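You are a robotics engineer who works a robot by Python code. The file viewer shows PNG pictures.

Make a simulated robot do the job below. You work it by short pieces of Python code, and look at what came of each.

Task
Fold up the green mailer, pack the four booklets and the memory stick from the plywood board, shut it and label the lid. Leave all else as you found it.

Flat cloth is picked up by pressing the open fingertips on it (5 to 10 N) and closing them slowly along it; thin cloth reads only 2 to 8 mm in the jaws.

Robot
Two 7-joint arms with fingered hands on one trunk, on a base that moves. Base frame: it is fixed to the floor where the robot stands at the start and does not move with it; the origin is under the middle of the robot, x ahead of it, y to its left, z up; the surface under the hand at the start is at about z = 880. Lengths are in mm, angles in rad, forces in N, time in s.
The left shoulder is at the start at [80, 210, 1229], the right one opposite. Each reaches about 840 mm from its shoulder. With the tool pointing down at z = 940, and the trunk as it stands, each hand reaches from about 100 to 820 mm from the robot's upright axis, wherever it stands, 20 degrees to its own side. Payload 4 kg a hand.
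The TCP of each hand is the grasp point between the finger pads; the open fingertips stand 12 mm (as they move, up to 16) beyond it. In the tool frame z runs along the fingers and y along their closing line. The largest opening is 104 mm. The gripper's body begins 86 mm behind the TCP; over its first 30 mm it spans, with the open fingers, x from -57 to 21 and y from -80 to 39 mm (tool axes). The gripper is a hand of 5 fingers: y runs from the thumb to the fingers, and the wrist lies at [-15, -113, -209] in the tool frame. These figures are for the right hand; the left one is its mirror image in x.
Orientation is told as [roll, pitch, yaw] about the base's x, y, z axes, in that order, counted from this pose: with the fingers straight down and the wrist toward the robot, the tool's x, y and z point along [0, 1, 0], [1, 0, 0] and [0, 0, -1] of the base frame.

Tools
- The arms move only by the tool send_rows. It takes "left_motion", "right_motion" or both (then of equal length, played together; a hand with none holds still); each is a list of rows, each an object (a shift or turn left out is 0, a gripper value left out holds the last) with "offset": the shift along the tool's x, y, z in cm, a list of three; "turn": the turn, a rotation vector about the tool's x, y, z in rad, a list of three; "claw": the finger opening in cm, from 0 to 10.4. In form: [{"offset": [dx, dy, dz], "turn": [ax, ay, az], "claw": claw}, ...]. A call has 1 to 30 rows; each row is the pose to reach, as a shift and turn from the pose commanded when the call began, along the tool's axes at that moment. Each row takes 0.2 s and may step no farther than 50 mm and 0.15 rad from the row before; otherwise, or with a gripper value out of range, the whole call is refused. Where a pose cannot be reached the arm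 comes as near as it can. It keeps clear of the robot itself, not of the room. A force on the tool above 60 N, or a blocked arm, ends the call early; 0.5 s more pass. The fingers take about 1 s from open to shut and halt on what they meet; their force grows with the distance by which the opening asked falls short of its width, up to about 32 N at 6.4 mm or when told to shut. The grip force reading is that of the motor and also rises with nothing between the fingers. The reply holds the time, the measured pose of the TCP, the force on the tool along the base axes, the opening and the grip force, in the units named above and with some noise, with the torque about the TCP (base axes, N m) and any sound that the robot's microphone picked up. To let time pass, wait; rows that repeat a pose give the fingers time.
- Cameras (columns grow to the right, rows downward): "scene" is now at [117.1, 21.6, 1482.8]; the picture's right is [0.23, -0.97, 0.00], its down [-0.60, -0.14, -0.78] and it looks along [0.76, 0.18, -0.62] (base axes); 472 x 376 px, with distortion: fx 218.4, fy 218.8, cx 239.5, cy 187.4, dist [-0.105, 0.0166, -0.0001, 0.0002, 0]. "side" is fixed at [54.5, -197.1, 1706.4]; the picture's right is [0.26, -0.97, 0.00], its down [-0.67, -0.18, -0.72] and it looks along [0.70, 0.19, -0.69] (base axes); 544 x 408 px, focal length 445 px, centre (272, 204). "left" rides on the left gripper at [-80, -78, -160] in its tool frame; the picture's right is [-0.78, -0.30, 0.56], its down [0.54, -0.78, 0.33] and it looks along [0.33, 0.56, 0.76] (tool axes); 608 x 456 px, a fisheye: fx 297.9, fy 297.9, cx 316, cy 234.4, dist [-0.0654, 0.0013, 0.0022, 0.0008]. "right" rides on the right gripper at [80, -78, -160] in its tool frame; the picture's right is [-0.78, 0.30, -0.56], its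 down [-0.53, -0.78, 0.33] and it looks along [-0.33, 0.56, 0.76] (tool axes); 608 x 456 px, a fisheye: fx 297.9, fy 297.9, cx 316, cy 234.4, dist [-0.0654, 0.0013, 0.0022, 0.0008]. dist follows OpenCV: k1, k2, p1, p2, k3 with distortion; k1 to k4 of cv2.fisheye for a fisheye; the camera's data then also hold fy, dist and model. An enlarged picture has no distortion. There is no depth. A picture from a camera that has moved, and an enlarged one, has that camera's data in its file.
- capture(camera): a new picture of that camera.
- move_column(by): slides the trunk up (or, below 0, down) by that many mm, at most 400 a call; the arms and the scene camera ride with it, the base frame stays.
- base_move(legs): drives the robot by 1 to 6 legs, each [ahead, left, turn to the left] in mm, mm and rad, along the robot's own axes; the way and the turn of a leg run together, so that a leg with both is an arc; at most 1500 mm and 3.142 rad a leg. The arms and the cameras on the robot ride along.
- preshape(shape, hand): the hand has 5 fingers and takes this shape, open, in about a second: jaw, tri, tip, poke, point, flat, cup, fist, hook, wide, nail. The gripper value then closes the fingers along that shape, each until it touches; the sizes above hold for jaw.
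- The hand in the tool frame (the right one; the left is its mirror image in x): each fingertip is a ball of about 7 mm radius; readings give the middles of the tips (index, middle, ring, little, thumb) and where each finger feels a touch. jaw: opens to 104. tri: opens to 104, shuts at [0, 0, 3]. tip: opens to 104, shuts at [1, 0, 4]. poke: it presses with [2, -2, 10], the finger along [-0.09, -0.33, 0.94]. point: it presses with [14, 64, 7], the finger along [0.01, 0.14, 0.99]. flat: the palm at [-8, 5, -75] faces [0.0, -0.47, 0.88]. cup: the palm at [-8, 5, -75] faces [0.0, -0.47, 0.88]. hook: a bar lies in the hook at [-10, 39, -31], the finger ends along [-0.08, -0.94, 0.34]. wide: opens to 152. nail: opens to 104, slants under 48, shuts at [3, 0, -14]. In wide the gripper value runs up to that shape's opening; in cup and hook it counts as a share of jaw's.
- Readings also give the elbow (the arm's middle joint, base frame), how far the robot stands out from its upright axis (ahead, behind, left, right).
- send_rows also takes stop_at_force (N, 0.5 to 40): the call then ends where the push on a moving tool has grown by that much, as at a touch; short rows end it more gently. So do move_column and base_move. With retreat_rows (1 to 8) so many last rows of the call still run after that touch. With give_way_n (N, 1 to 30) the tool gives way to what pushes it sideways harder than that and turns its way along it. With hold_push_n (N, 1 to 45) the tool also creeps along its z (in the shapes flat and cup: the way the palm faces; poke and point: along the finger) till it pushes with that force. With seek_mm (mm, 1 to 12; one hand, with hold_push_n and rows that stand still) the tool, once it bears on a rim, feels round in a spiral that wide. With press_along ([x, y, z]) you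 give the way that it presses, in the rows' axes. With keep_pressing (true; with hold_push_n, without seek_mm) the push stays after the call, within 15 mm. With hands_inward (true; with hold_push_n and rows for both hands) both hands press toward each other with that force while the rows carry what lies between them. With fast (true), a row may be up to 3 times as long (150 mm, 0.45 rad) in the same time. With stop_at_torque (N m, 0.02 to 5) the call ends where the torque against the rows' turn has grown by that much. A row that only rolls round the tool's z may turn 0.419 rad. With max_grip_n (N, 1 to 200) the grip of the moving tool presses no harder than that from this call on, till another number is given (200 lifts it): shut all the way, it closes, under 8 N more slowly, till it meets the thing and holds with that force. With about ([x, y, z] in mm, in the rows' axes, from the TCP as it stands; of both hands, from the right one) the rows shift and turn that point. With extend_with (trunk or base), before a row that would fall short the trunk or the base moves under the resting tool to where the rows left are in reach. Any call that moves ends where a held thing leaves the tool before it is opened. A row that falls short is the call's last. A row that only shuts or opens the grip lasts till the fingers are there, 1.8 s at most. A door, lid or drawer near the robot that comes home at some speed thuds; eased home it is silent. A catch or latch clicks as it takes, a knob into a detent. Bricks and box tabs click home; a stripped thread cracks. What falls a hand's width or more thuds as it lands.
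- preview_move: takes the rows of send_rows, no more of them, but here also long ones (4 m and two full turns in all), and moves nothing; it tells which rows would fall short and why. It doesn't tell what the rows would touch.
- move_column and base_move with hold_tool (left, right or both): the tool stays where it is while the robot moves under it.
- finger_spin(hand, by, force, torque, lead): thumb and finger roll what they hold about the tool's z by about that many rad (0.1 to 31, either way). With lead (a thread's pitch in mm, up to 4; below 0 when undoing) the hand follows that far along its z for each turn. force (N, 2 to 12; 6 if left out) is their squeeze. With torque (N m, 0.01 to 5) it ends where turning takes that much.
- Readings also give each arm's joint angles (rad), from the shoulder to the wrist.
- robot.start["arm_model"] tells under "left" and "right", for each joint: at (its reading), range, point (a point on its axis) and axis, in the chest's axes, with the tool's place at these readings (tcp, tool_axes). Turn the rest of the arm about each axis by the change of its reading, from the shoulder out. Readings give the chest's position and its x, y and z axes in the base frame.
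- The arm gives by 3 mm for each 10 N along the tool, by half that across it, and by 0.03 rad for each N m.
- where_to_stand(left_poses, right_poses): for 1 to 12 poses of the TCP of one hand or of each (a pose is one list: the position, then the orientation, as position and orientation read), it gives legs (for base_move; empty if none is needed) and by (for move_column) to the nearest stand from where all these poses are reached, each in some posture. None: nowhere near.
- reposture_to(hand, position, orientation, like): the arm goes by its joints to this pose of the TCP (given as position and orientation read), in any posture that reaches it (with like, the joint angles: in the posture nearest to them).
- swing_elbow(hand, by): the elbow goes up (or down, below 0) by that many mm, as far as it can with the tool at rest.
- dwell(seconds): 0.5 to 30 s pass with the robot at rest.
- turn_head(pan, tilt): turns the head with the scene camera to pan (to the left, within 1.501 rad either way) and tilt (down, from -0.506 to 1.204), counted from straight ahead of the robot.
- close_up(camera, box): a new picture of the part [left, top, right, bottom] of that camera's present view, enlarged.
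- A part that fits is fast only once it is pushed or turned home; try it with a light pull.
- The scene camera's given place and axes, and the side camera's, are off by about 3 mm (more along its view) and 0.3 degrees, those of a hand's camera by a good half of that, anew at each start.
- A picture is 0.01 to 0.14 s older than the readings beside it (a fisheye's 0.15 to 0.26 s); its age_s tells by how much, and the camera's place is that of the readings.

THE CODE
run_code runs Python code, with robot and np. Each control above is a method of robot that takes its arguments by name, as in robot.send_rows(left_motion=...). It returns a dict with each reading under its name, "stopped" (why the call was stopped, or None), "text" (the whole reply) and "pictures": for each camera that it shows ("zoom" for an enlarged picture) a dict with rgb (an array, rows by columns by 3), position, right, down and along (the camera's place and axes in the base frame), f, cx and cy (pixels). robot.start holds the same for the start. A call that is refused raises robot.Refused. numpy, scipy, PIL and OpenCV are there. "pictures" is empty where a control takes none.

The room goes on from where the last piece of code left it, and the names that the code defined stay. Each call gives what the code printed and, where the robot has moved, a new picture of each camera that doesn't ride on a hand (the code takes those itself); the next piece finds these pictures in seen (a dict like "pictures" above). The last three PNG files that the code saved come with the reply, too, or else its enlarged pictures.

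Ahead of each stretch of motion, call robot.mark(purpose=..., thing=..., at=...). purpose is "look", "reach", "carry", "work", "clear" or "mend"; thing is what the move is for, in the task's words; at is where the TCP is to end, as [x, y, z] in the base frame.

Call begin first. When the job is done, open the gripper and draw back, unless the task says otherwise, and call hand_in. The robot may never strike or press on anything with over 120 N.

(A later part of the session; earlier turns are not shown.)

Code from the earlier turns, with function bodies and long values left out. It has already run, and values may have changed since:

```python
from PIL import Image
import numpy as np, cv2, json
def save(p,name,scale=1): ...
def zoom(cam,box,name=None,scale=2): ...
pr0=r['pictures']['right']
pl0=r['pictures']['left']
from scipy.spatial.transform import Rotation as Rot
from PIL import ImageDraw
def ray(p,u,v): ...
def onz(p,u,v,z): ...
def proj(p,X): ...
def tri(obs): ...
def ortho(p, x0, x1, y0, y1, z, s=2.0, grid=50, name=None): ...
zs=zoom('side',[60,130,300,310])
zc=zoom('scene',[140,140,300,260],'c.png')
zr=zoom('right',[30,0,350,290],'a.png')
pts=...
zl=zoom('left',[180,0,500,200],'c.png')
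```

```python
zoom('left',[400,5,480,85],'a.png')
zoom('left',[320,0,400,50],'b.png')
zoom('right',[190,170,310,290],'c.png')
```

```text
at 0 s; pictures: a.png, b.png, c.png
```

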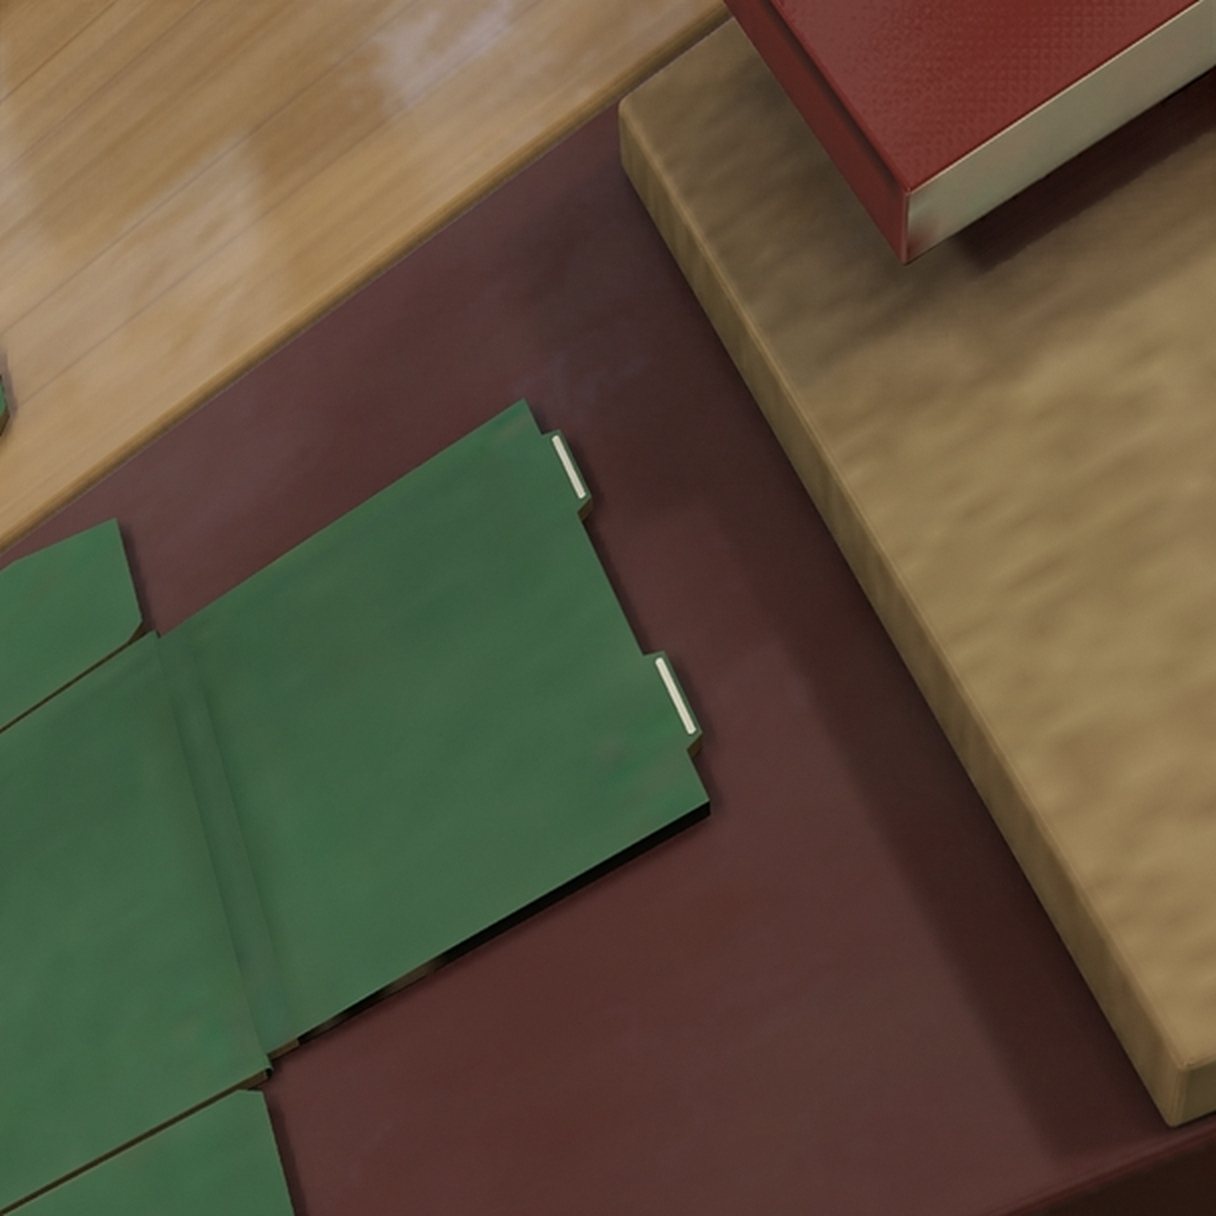

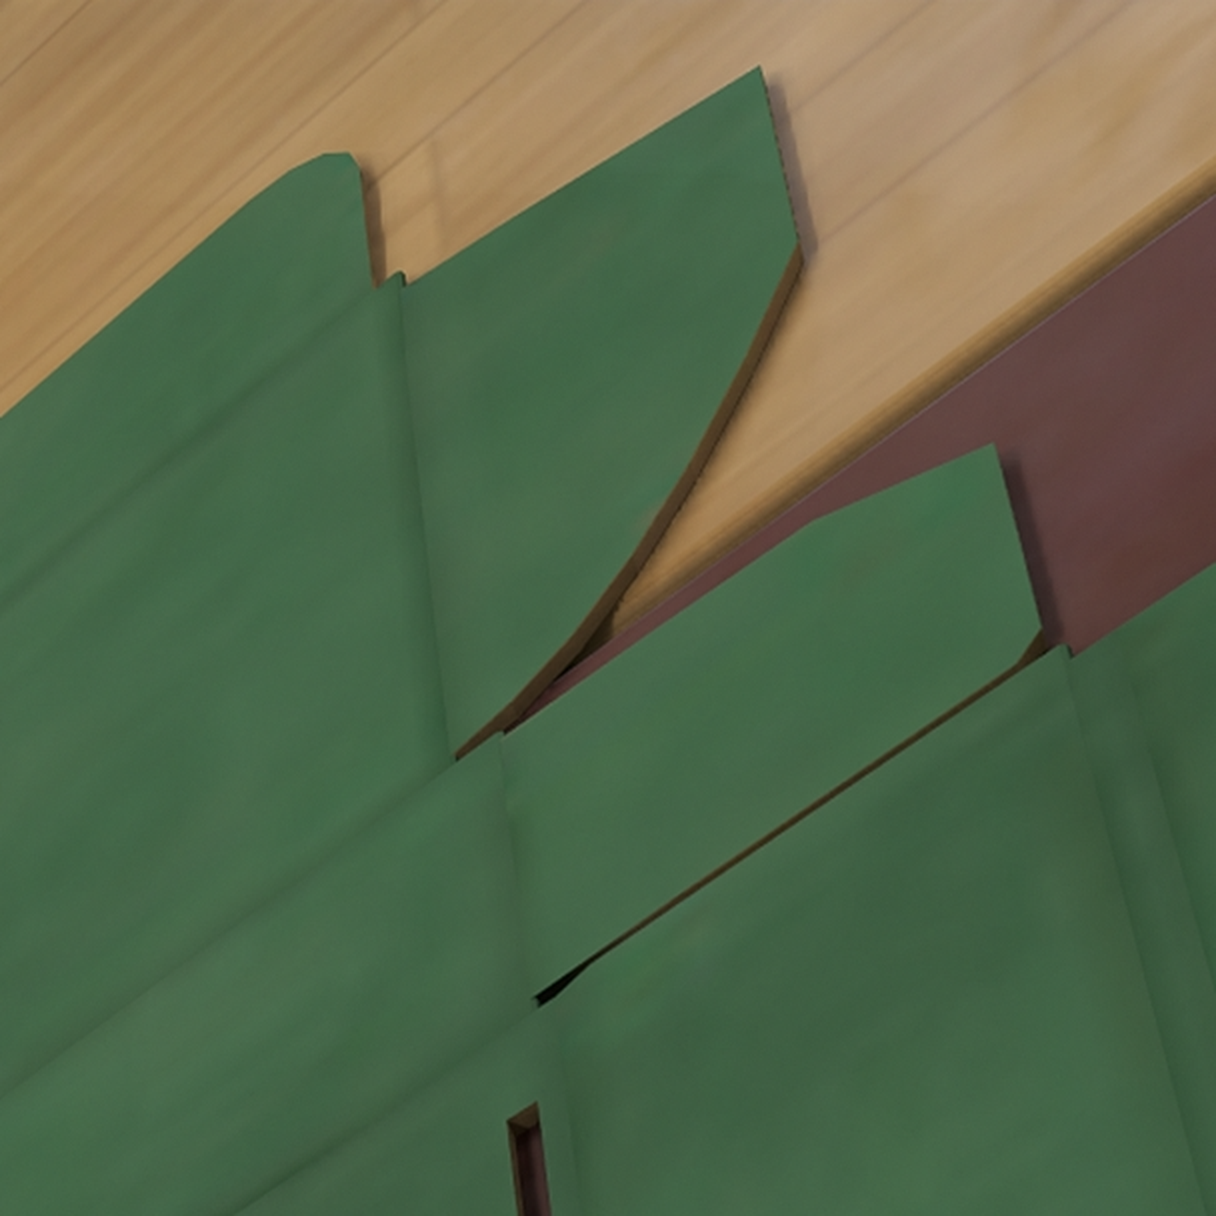

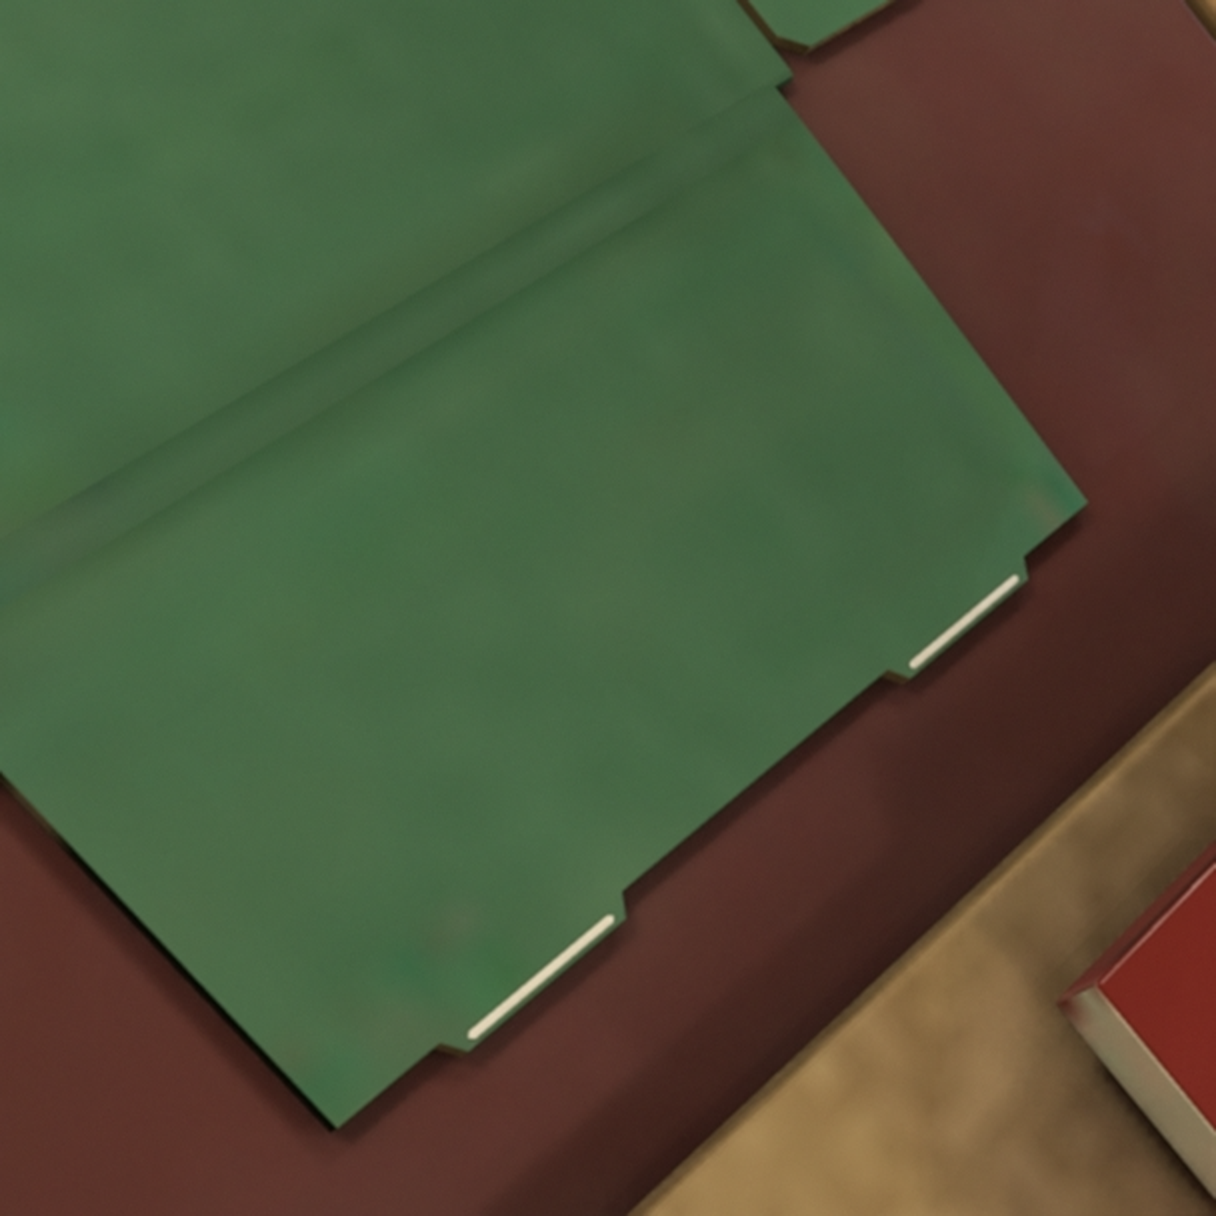

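```python
ptsL={'slotL1':(330,888),'slotL2':(332,857),'L3':(338,811),'L4':(341,782),'notchL':(436,932),'notchR':(461,920),'wingL_front':(203,970),'wingL_back':(226,852),'earFR':(765,754),'slotR1':(607,734),'cornerFR':(618,755)}
for k,(a,b,c) in pts.items():
    l=ptsL[k]
    print(k,tri([(zl,l[0]/2,l[1]/2),(zr,c[0]/2,c[1]/2)]),tri([(zs,a[0]/2,a[1]/2),(zl,l[0]/2,l[1]/2),(zr,c[0]/2,c[1]/2)]))
TH=np.radians(-21.0)
def frame(th,o):
    R=np.array([[np.cos(th),-np.sin(th),0],[np.sin(th),np.cos(th),0],[0,0,1]]); return R,np.array(o,float)
FR,FO=frame(TH,[747,268,880])
def W(p): return (FR@np.array(p,float).T).T+FO
def B(P): return (FR.T@(np.array(P,float)-FO).T).T
def orthoB(p,u0,u1,v0,v1,w,s=2.0,grid=50,name=None):
    H=int((u1-u0)*s); Wd=int((v1-v0)*s)
    xs=u1-(np.arange(H)+0.5)/s; ys=v1-(np.arange(Wd)+0.5)/s
    XX,YY=np.meshgrid(xs,ys,indexing='ij')
    uv=proj(p,W(np.stack([XX.ravel(),YY.ravel(),np.full(XX.size,w)],1))).astype(np.float32)
    im=cv2.remap(p['rgb'].astype(np.uint8),uv[:,0].reshape(H,Wd),uv[:,1].reshape(H,Wd),cv2.INTER_CUBIC)
    I=Image.fromarray(im)
    if grid:
        D=ImageDraw.Draw(I,'RGBA')
        for x in np.arange(np.ceil(u0/grid)*grid,u1,grid):
            D.line([(0,(u1-x)*s),(Wd,(u1-x)*s)],fill=(255,255,255,50)); D.text((2,(u1-x)*s),str(int(x)),fill=(255,255,0))
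        for y in np.arange(np.ceil(v0/grid)*grid,v1,grid):
            D.line([((v1-y)*s,0),((v1-y)*s,H)],fill=(255,255,255,50)); D.text(((v1-y)*s+2,2),str(int(y)),fill=(255,255,0))
    if name: I.save(name)
    return I
orthoB(zr,-220,400,-340,360,3,s=2,name='a.png')
orthoB(zl,-220,400,-340,360,3,s=2,name='b.png')
```

```text
slotL1 (array([736.1, 398.6, 881.4]), [1.1, 1.1]) (array([733.2, 398.1, 882.7]), [2.4, 1.2, 2.2])
slotL2 (array([766.2, 387.4, 881.7]), [1.8, 1.8]) (array([763.3, 386.7, 883.1]), [2.0, 1.9, 2.5])
L3 (array([814.8, 369. , 881. ]), [1.5, 1.5]) (array([810.7, 368.3, 883.2]), [2.3, 1.3, 2.7])
L4 (array([842.2, 355.8, 883.2]), [1.8, 1.8]) (array([838.5, 355. , 885.1]), [1.6, 1.8, 2.5])
notchL (array([609.5, 331. , 883.3]), [1.0, 1.0]) (array([608.3, 331.4, 883.9]), [1.9, 1.0, 1.8])
notchR (array([601.4, 311.5, 883.5]), [2.1, 2.1]) (array([600.3, 311.7, 883.8]), [1.5, 2.2, 2.3])
wingL_front (array([778.5, 550.4, 881.8]), [1.2, 1.2]) (array([776.9, 550.4, 882.2]), [2.1, 1.3, 1.9])
wingL_back (array([924.5, 506. , 876.3]), [1.2, 1.2]) (array([916.5, 502.3, 879.5]), [2.9, 1.6, 3.1])
earFR (array([553.8, 133.9, 882.4]), [1.4, 1.4]) (array([552.9, 134.2, 882.7]), [1.2, 1.5, 1.5])
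slotR1 (array([652.1, 180. , 881.5]), [1.3, 1.3]) (array([650. , 180.6, 883.5]), [1.6, 0.9, 2.3])
cornerFR (array([628.1, 183.3, 882.6]), [1.6, 1.6]) (array([626.3, 183.8, 884.2]), [1.5, 1.2, 2.3])
at 0 s; pictures: a.png, b.png
```

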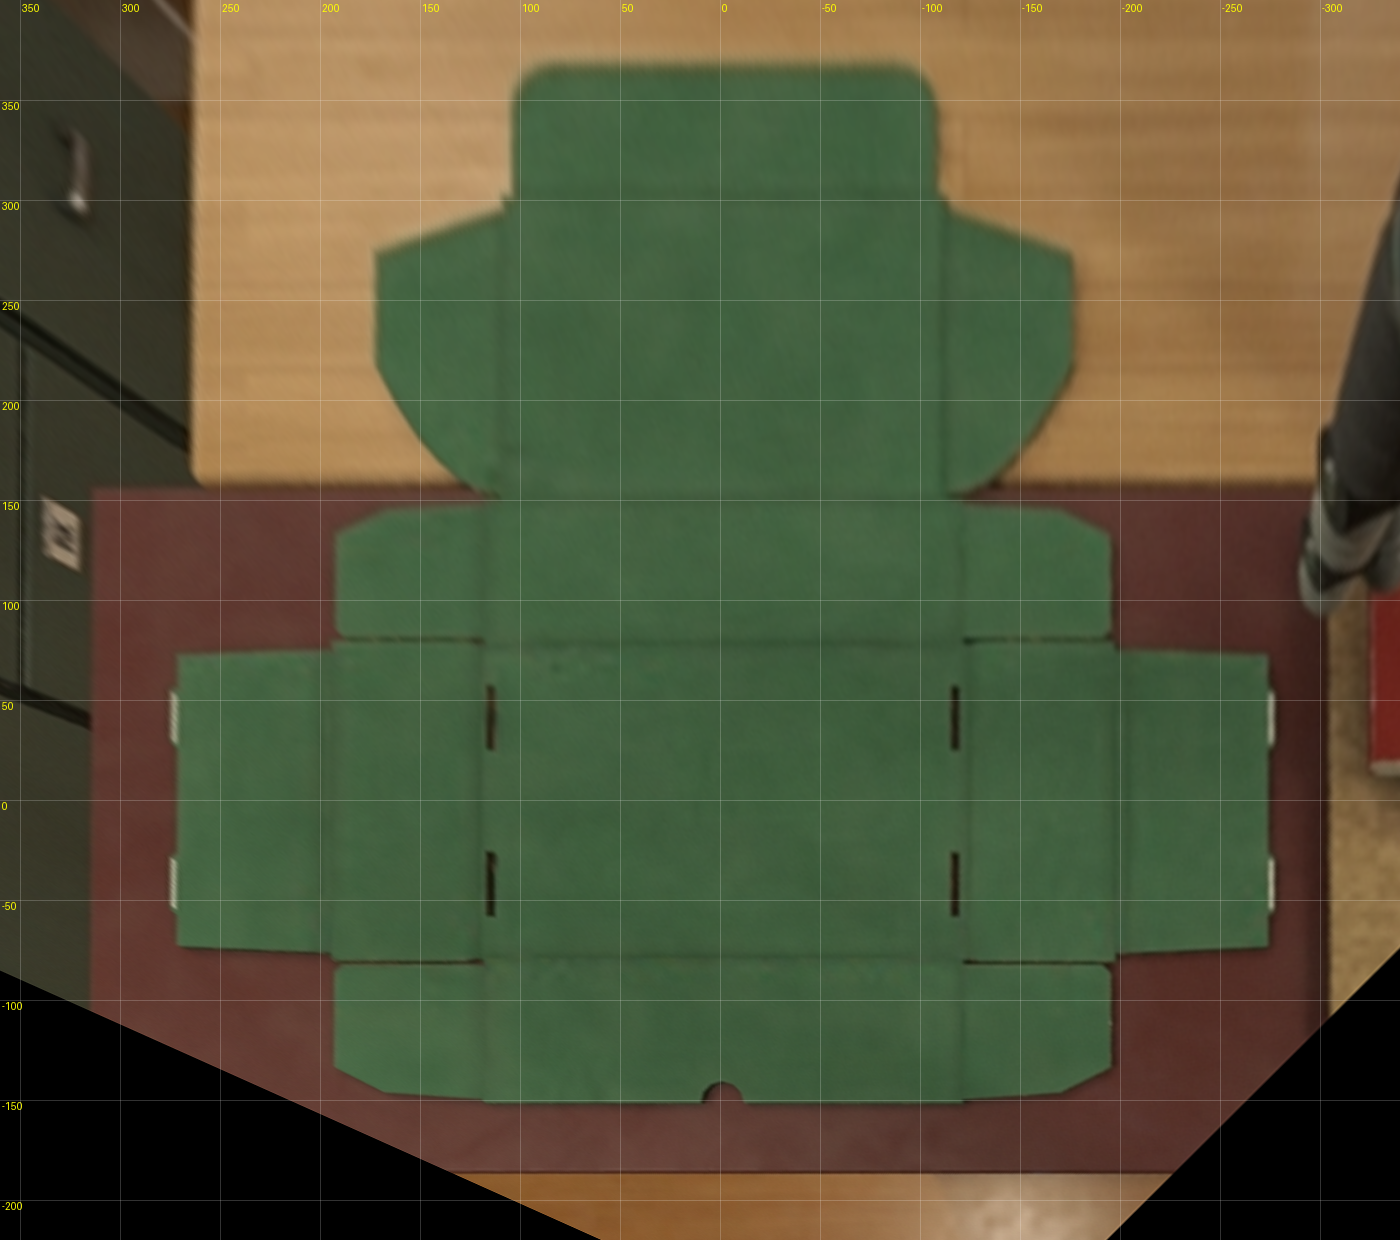

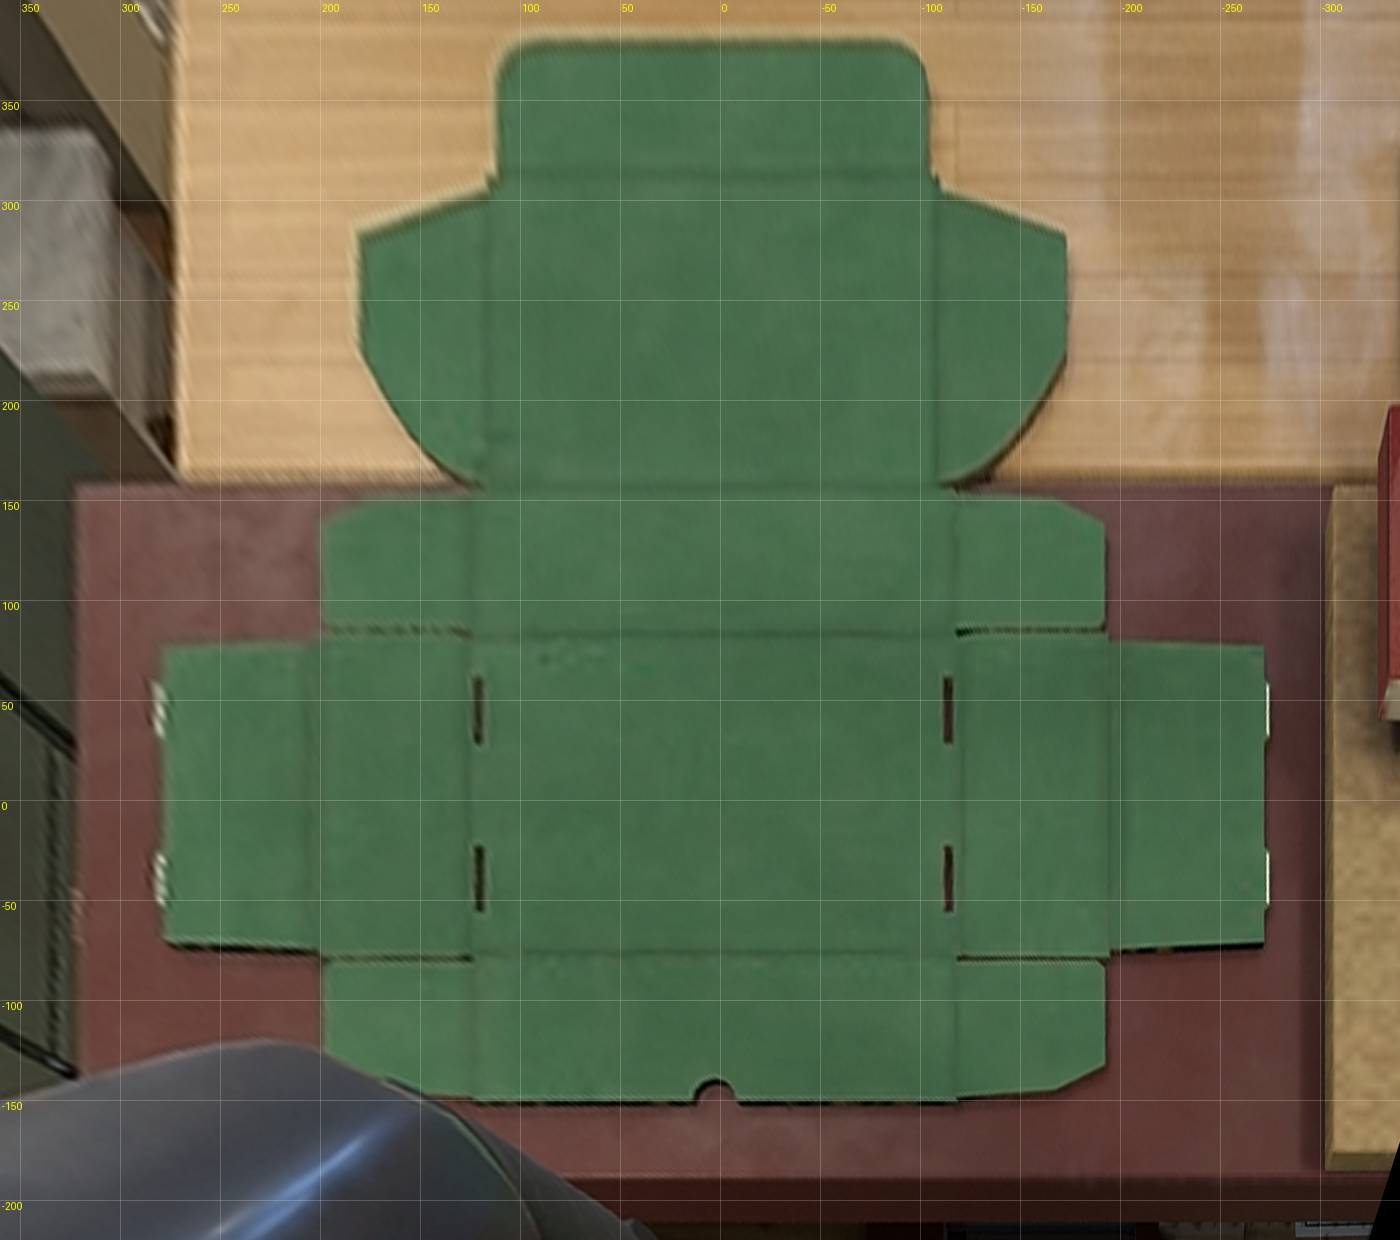

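```python
zs2=zoom('side',[250,230,544,408])
zc2=zoom('scene',[300,200,472,376],'c.png')
orthoB(zs2,-220,300,-900,-260,35,s=2,name='a.png')
orthoB(zc2,-220,300,-900,-260,35,s=2,name='b.png')
```

```text
at 0 s; pictures: c.png, a.png, b.png
```

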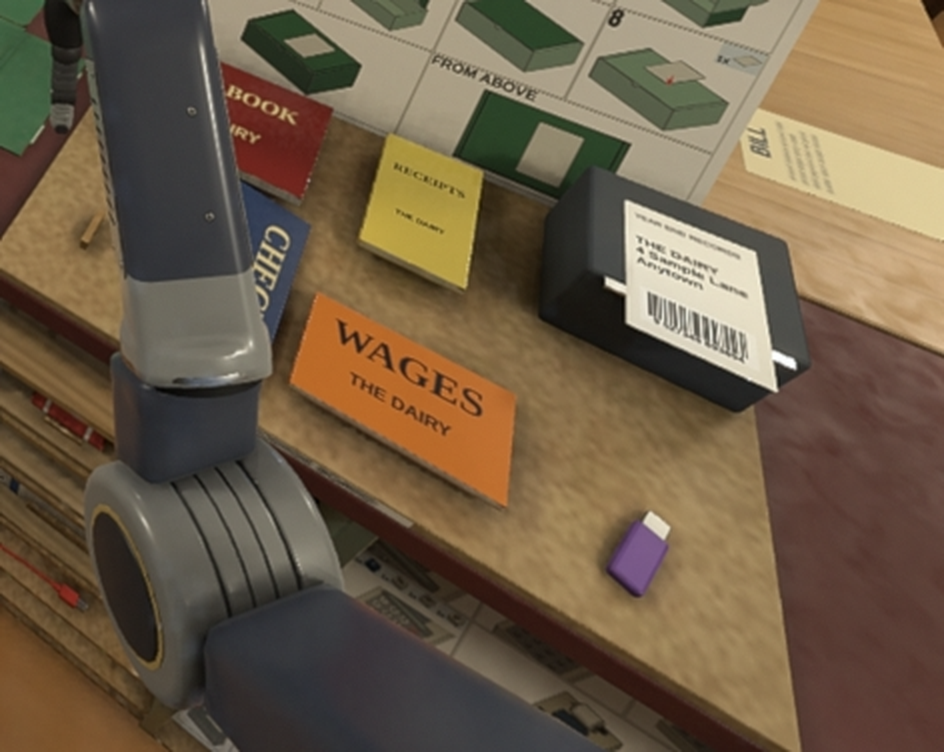

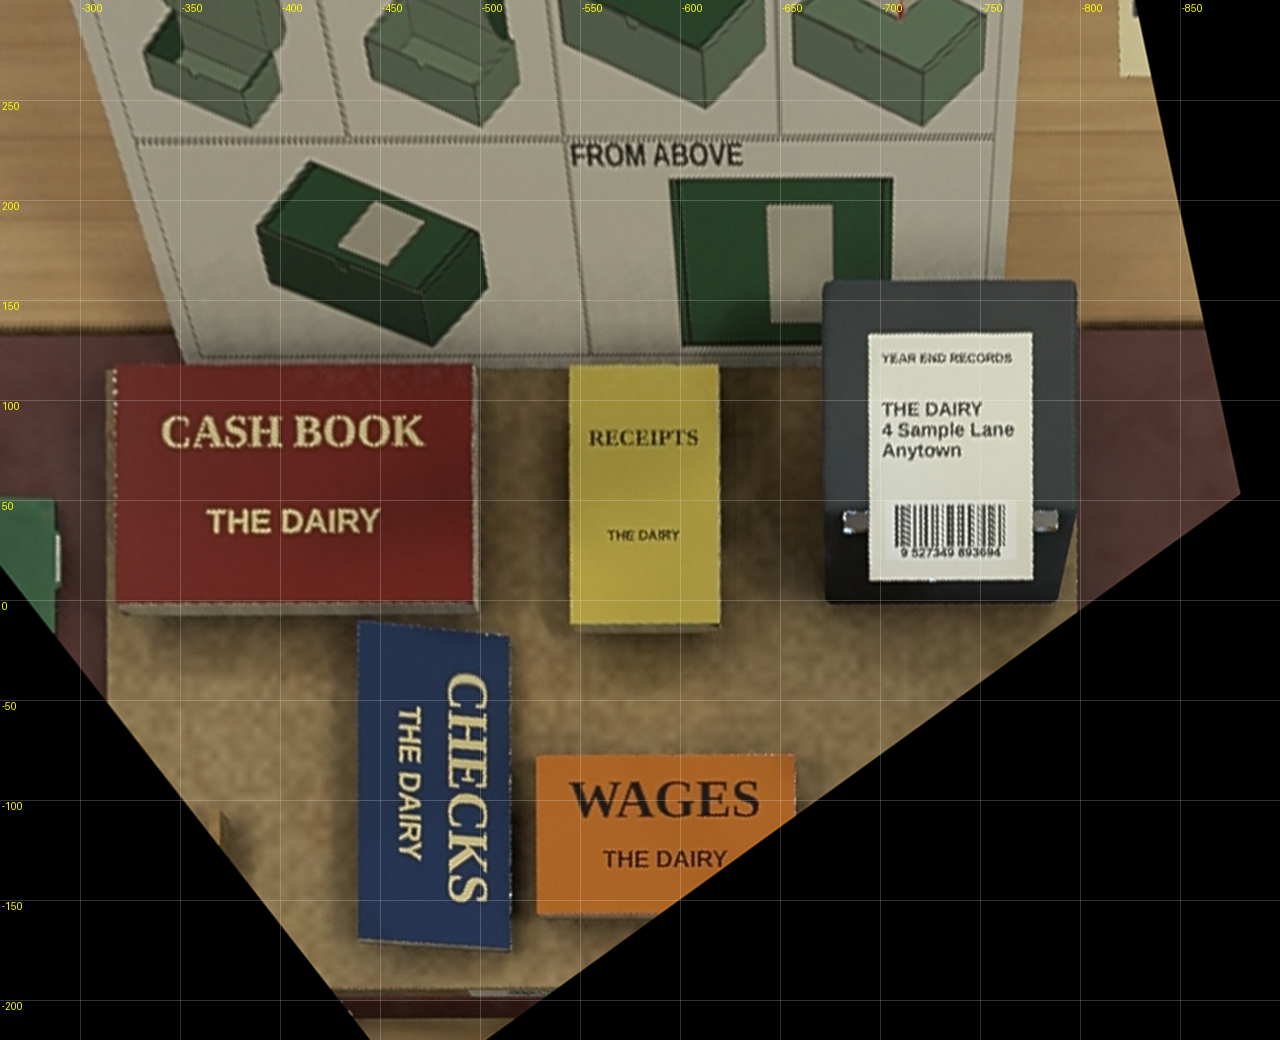

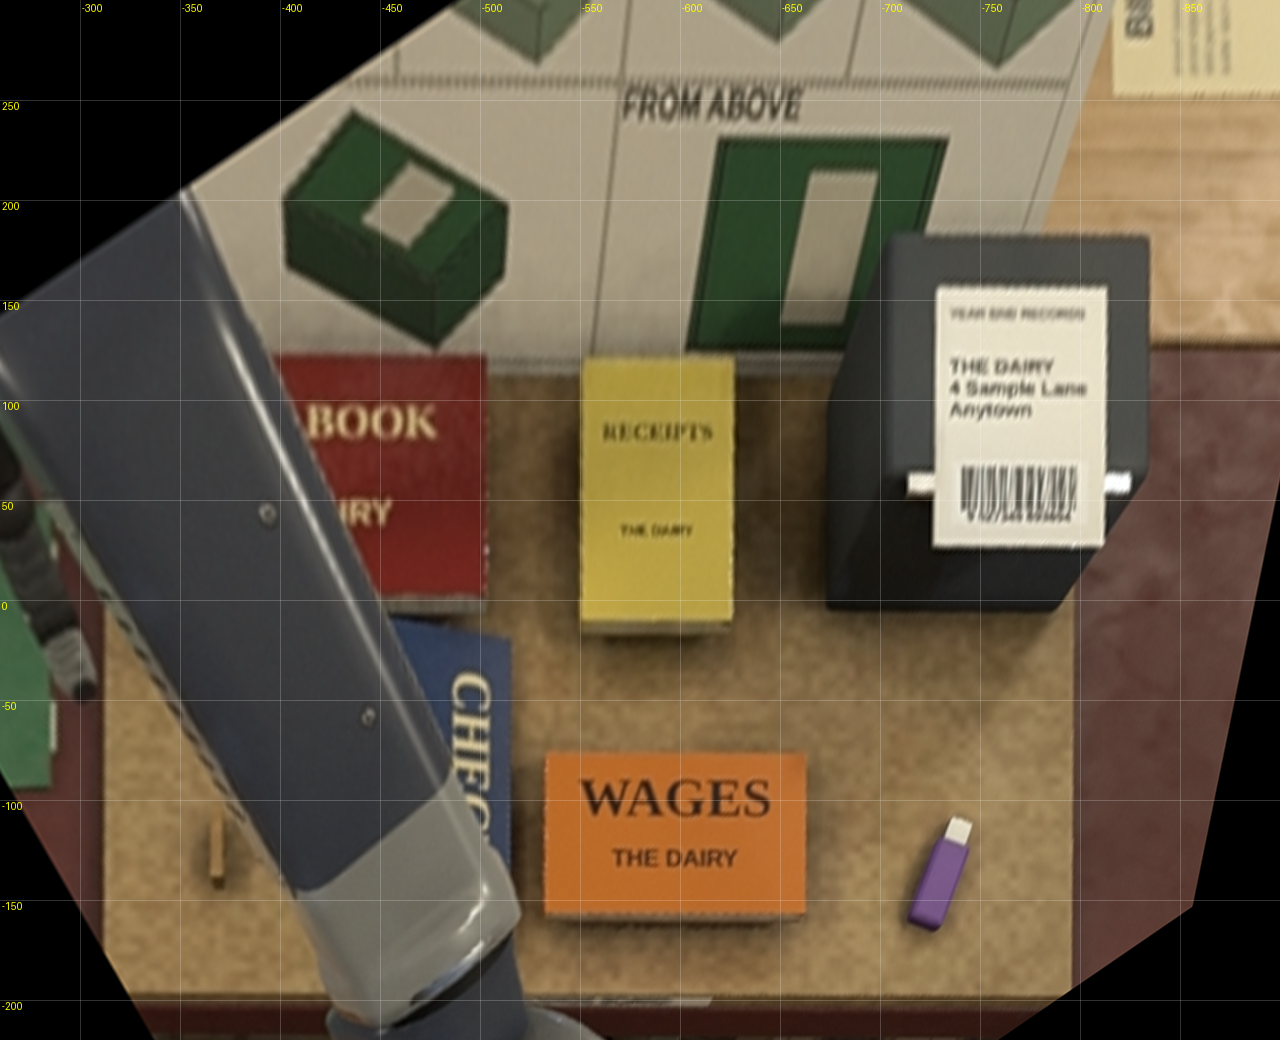

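```python
import time
for a,b in [((1160,570),(330,835)),((1055,645),(230,787)),((1015,770),(135,812))]:
    print(tri([(pl0,a[0]/2,a[1]/2),(pr0,b[0]/2,b[1]/2)]))
for z in (200,250,300):
    print(z,[onz(pl0,a[0]/2,a[1]/2,z) for a in [(1160,570),(1055,645),(1015,770),(1045,865)]],[onz(pr0,a[0]/2,a[1]/2,z) for a in [(330,835),(230,787),(135,812)]])
print('cabinet foot',[B(onz(pl0,a[0]/2,a[1]/2,0)) for a in [(735,592),(1000,535),(1150,500)]])
r=robot.capture(camera='scene'); print(r.keys()); print(r['text'])
save(r['pictures']['scene'],'a.png',2)
zoom('right',[260,330,420,456],'b.png')
zoom('left',[490,0,608,100],'c.png')
```

```text
(array([252.8, -90.2, 233.9]), [19.7, 19.7])
(array([249. , 102.8, 182. ]), [1.9, 1.9])
(array([106.9, 241.7, 220.2]), [2.0, 2.0])
200 [array([ 237. , -117.4,  200. ]), array([250.6, 106.9, 200. ]), array([104.5, 243.4, 200. ]), array([-87.1, 247.3, 200. ])] [array([260.7, -82.5, 200. ]), array([251.9, 101.1, 200. ]), array([ 98. , 243.3, 200. ])]
250 [array([239. , -98.7, 250. ]), array([251.9, 113.8, 250. ]), array([113.5, 243.1, 250. ]), array([-68.1, 246.8, 250. ])] [array([271.6, -74. , 250. ]), array([263.3, 100.5, 250. ]), array([117.1, 235.6, 250. ])]
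300 [array([241. , -80.1, 300. ]), array([253.2, 120.6, 300. ]), array([122.4, 242.8, 300. ]), array([-49.1, 246.3, 300. ])] [array([282.5, -65.4, 300. ]), array([274.6,  99.9, 300. ]), array([136.1, 227.9, 300. ])]
cabinet foot [array([-178. ,  307.9, -880. ]), array([-166.8, -269.5, -880. ]), array([-179.9, -624. , -880. ])]
dict_keys(['stopped', 'text', 'taken', 'pictures'])
taken
at 0 s; pictures: a.png, b.png, c.png
```

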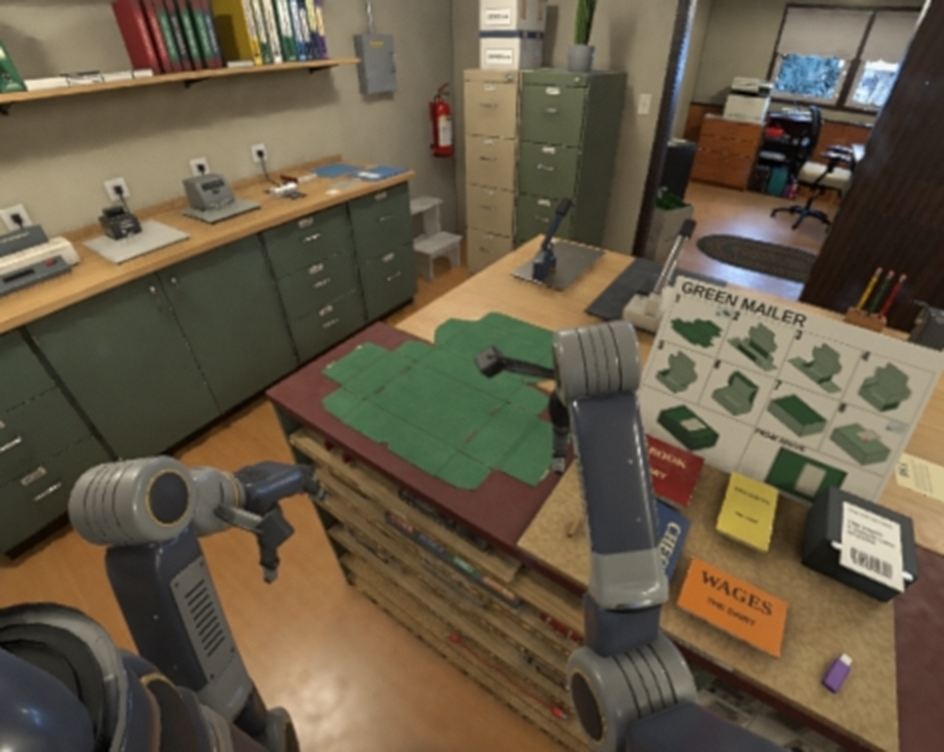

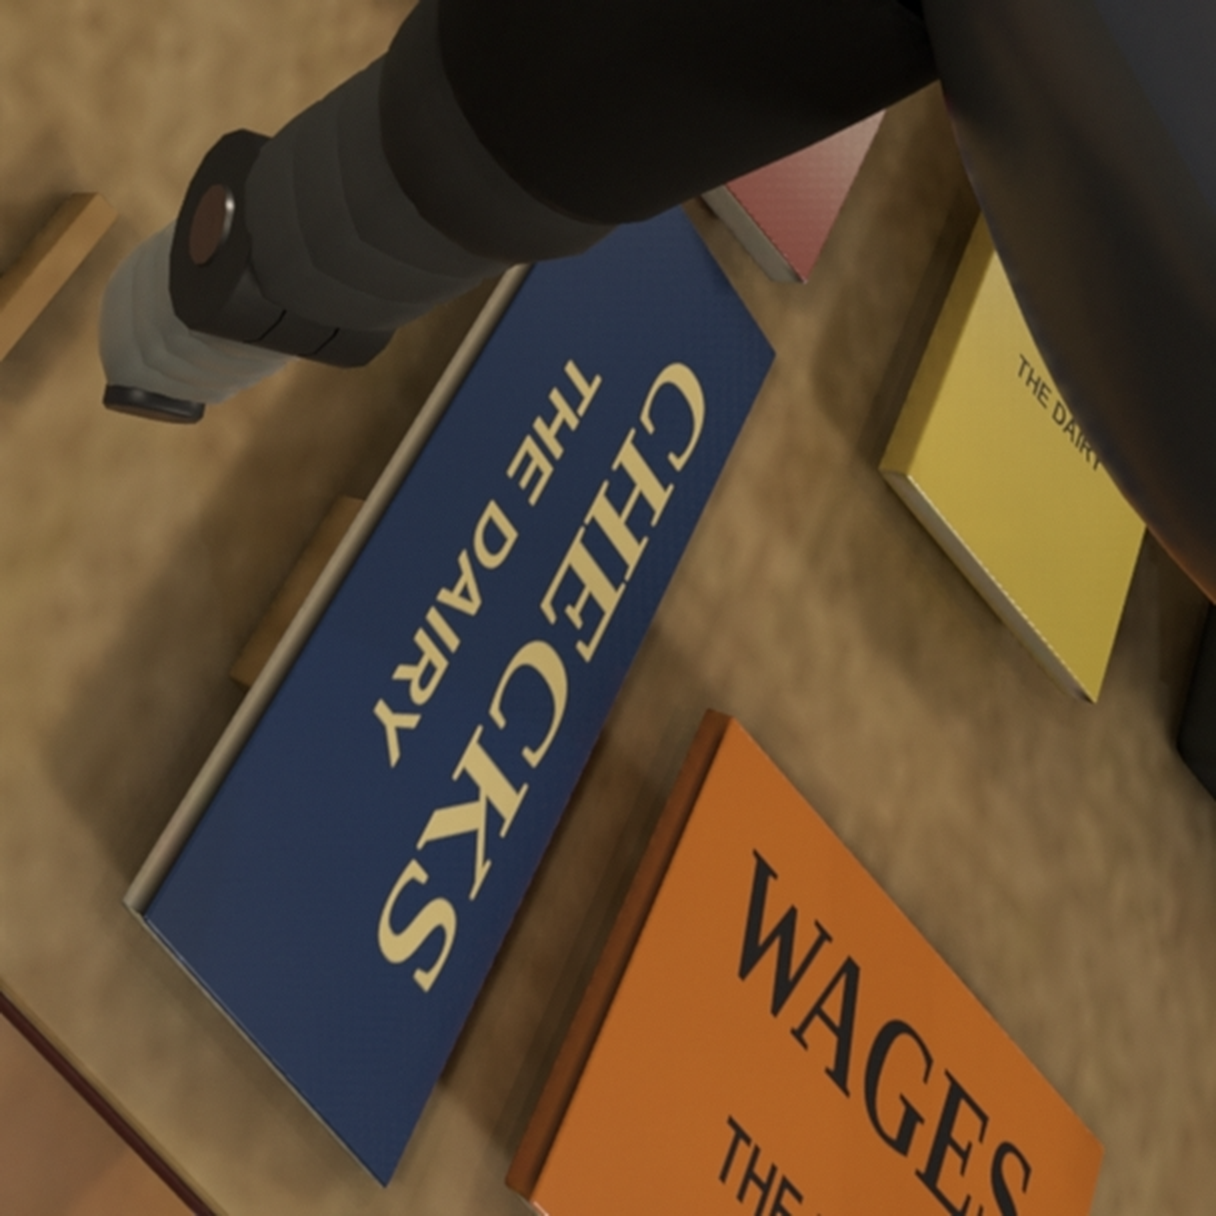

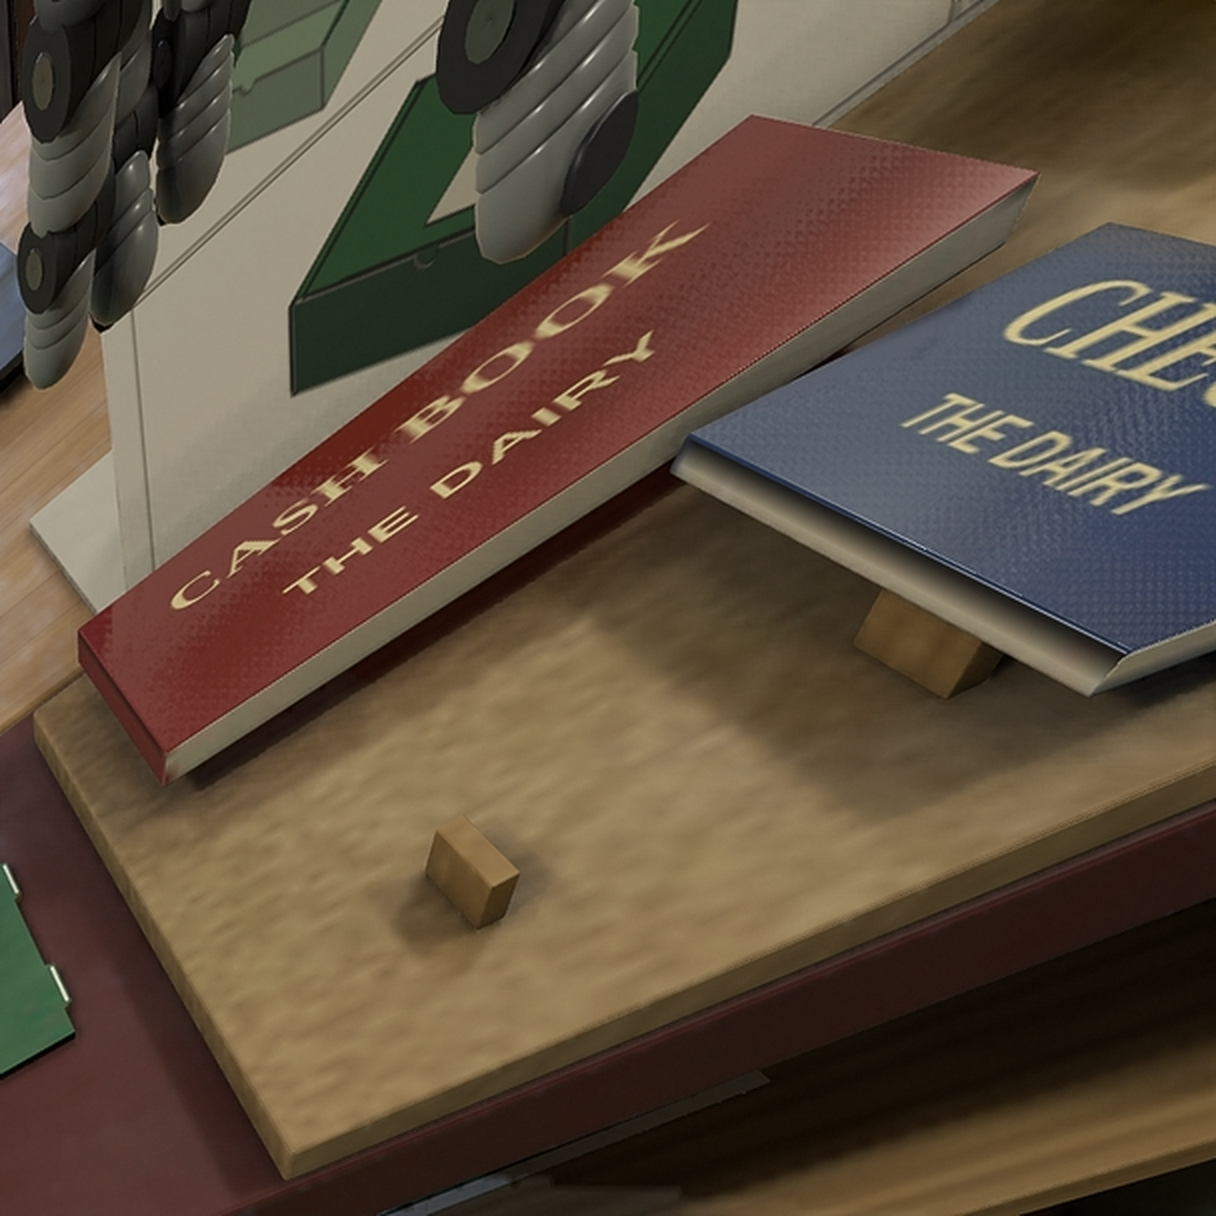

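```python
sc0=r['pictures']['scene']
print('left counter foot',[onz(sc0,a[0]/2,a[1]/2,0)[:2] for a in [(10,555),(200,440),(412,300)]])
print('thing behind',[onz(pl0,a[0]/2,a[1]/2,0)[:2] for a in [(415,760),(415,845)]])
R0=np.array([[0,1,0],[1,0,0],[0,0,-1.]]).T
def o2R(o): return Rot.from_euler('xyz',o).as_matrix()@R0
def R2o(R): return Rot.from_matrix(R@R0.T).as_euler('xyz')
AM=robot.start['arm_model']
def fk(hand,q):
    m=AM[hand]; R=np.eye(3); t=np.zeros(3); P=[];A=[]
    for i in range(7):
        a=np.array(m['axis'][i]); a=a/np.linalg.norm(a); p=np.array(m['point'][i])
        P.append(R@p+t); A.append(R@a)
        Ri=Rot.from_rotvec(a*(q[i]-m['at'][i])).as_matrix()
        t=t+R@(p-Ri@p); R=R@Ri
    return R@np.array(m['tcp'])+t, R@np.array(m['tool_axes']).T, np.array(P),np.array(A)
for h in ('left','right'):
    p,R,P,A=fk(h,AM[h]['at']); print(h,p,np.round(R,2).tolist(),[np.round(R.T@(x-p)) for x in P[4:]],np.round(R.T@A[6],3).tolist(), np.linalg.norm(P[3]-P[1]),np.linalg.norm(P[5]-P[3]))
r=robot.preview_move(left_motion=[{'offset':[0,1,0]}]); print(r)
r=robot.preview_move(left_motion=[{'offset':[0,70,0]}]); print(r)
```

```text
left counter foot [array([ 397.9, 1991.2]), array([1142.2, 1640.7]), array([2658.1, 1113. ])]
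thing behind [array([ 650.3, 1812.9]), array([ 363.5, 1933.5])]
left [ 349.2  315.2 -234. ] [[0.0, 1.0, 0.0], [1.0, -0.0, 0.0], [0.0, 0.0, -1.0]] [array([ -42., -201.,  -34.]), array([  15., -113., -209.]), array([  15.,  -71., -153.])] [0.0, -0.602, -0.799] 300.65360466822943 300.6365579898759
right [ 553.4    8.1 -185.1] [[0.0, 1.0, 0.0], [1.0, 0.0, 0.0], [0.0, 0.0, -1.0]] [array([ -74., -245.,  -64.]), array([ -15., -113., -209.]), array([ -15.,  -71., -153.])] [0.0, 0.602, 0.799] 300.6711326349771 300.59030257145685
{'stopped': None, 'text': 'every row is in reach\nleft fingertips at the last pose, as now bent (base frame): [[421.0, 310.0, 991.0], [422.0, 327.0, 990.0], [423.0, 344.0, 994.0], [420.0, 359.0, 1013.0], [304.0, 316.0, 992.0]]', 'every row is in reach': '', 'left fingertips at the last pose, as now bent (base frame)': [[421.0, 310.0, 991.0], [422.0, 327.0, 990.0], [423.0, 344.0, 994.0], [420.0, 359.0, 1013.0], [304.0, 316.0, 992.0]], 'pictures': {}}
{'stopped': None, 'text': 'left hand would fall short: row 1 (row 1: joint 4 at its end (1 is at the shoulder); short by 272.0 mm and 0.0 rad; no clear posture reaches the last pose from here; it does with the base 450.0 mm ahead and 0.0 to the left; with extend_with the robot looks for a place from which the rows are in reach)\nleft fingertips at the last pose, as now bent (base frame): [[1111.0, 310.0, 990.0], [1112.0, 327.0, 989.0], [1113.0, 344.0, 993.0], [1110.0, 359.0, 1012.0], [994.0, 316.0, 991.0]]', 'left hand would fall short': 'row 1 (row 1: joint 4 at its end (1 is at the shoulder); short by 272.0 mm and 0.0 rad; no clear posture reaches the last pose from here; it does with the base 450.0 mm ahead and 0.0 to the left; with extend_with the robot looks for a place from which the rows are in reach)',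 'left fingertips at the last pose, as now bent (base frame)': [[1111.0, 310.0, 990.0], [1112.0, 327.0, 989.0], [1113.0, 344.0, 993.0], [1110.0, 359.0, 1012.0], [994.0, 316.0, 991.0]], 'pictures': {}}
at 0 s; pictures: scene, side
```

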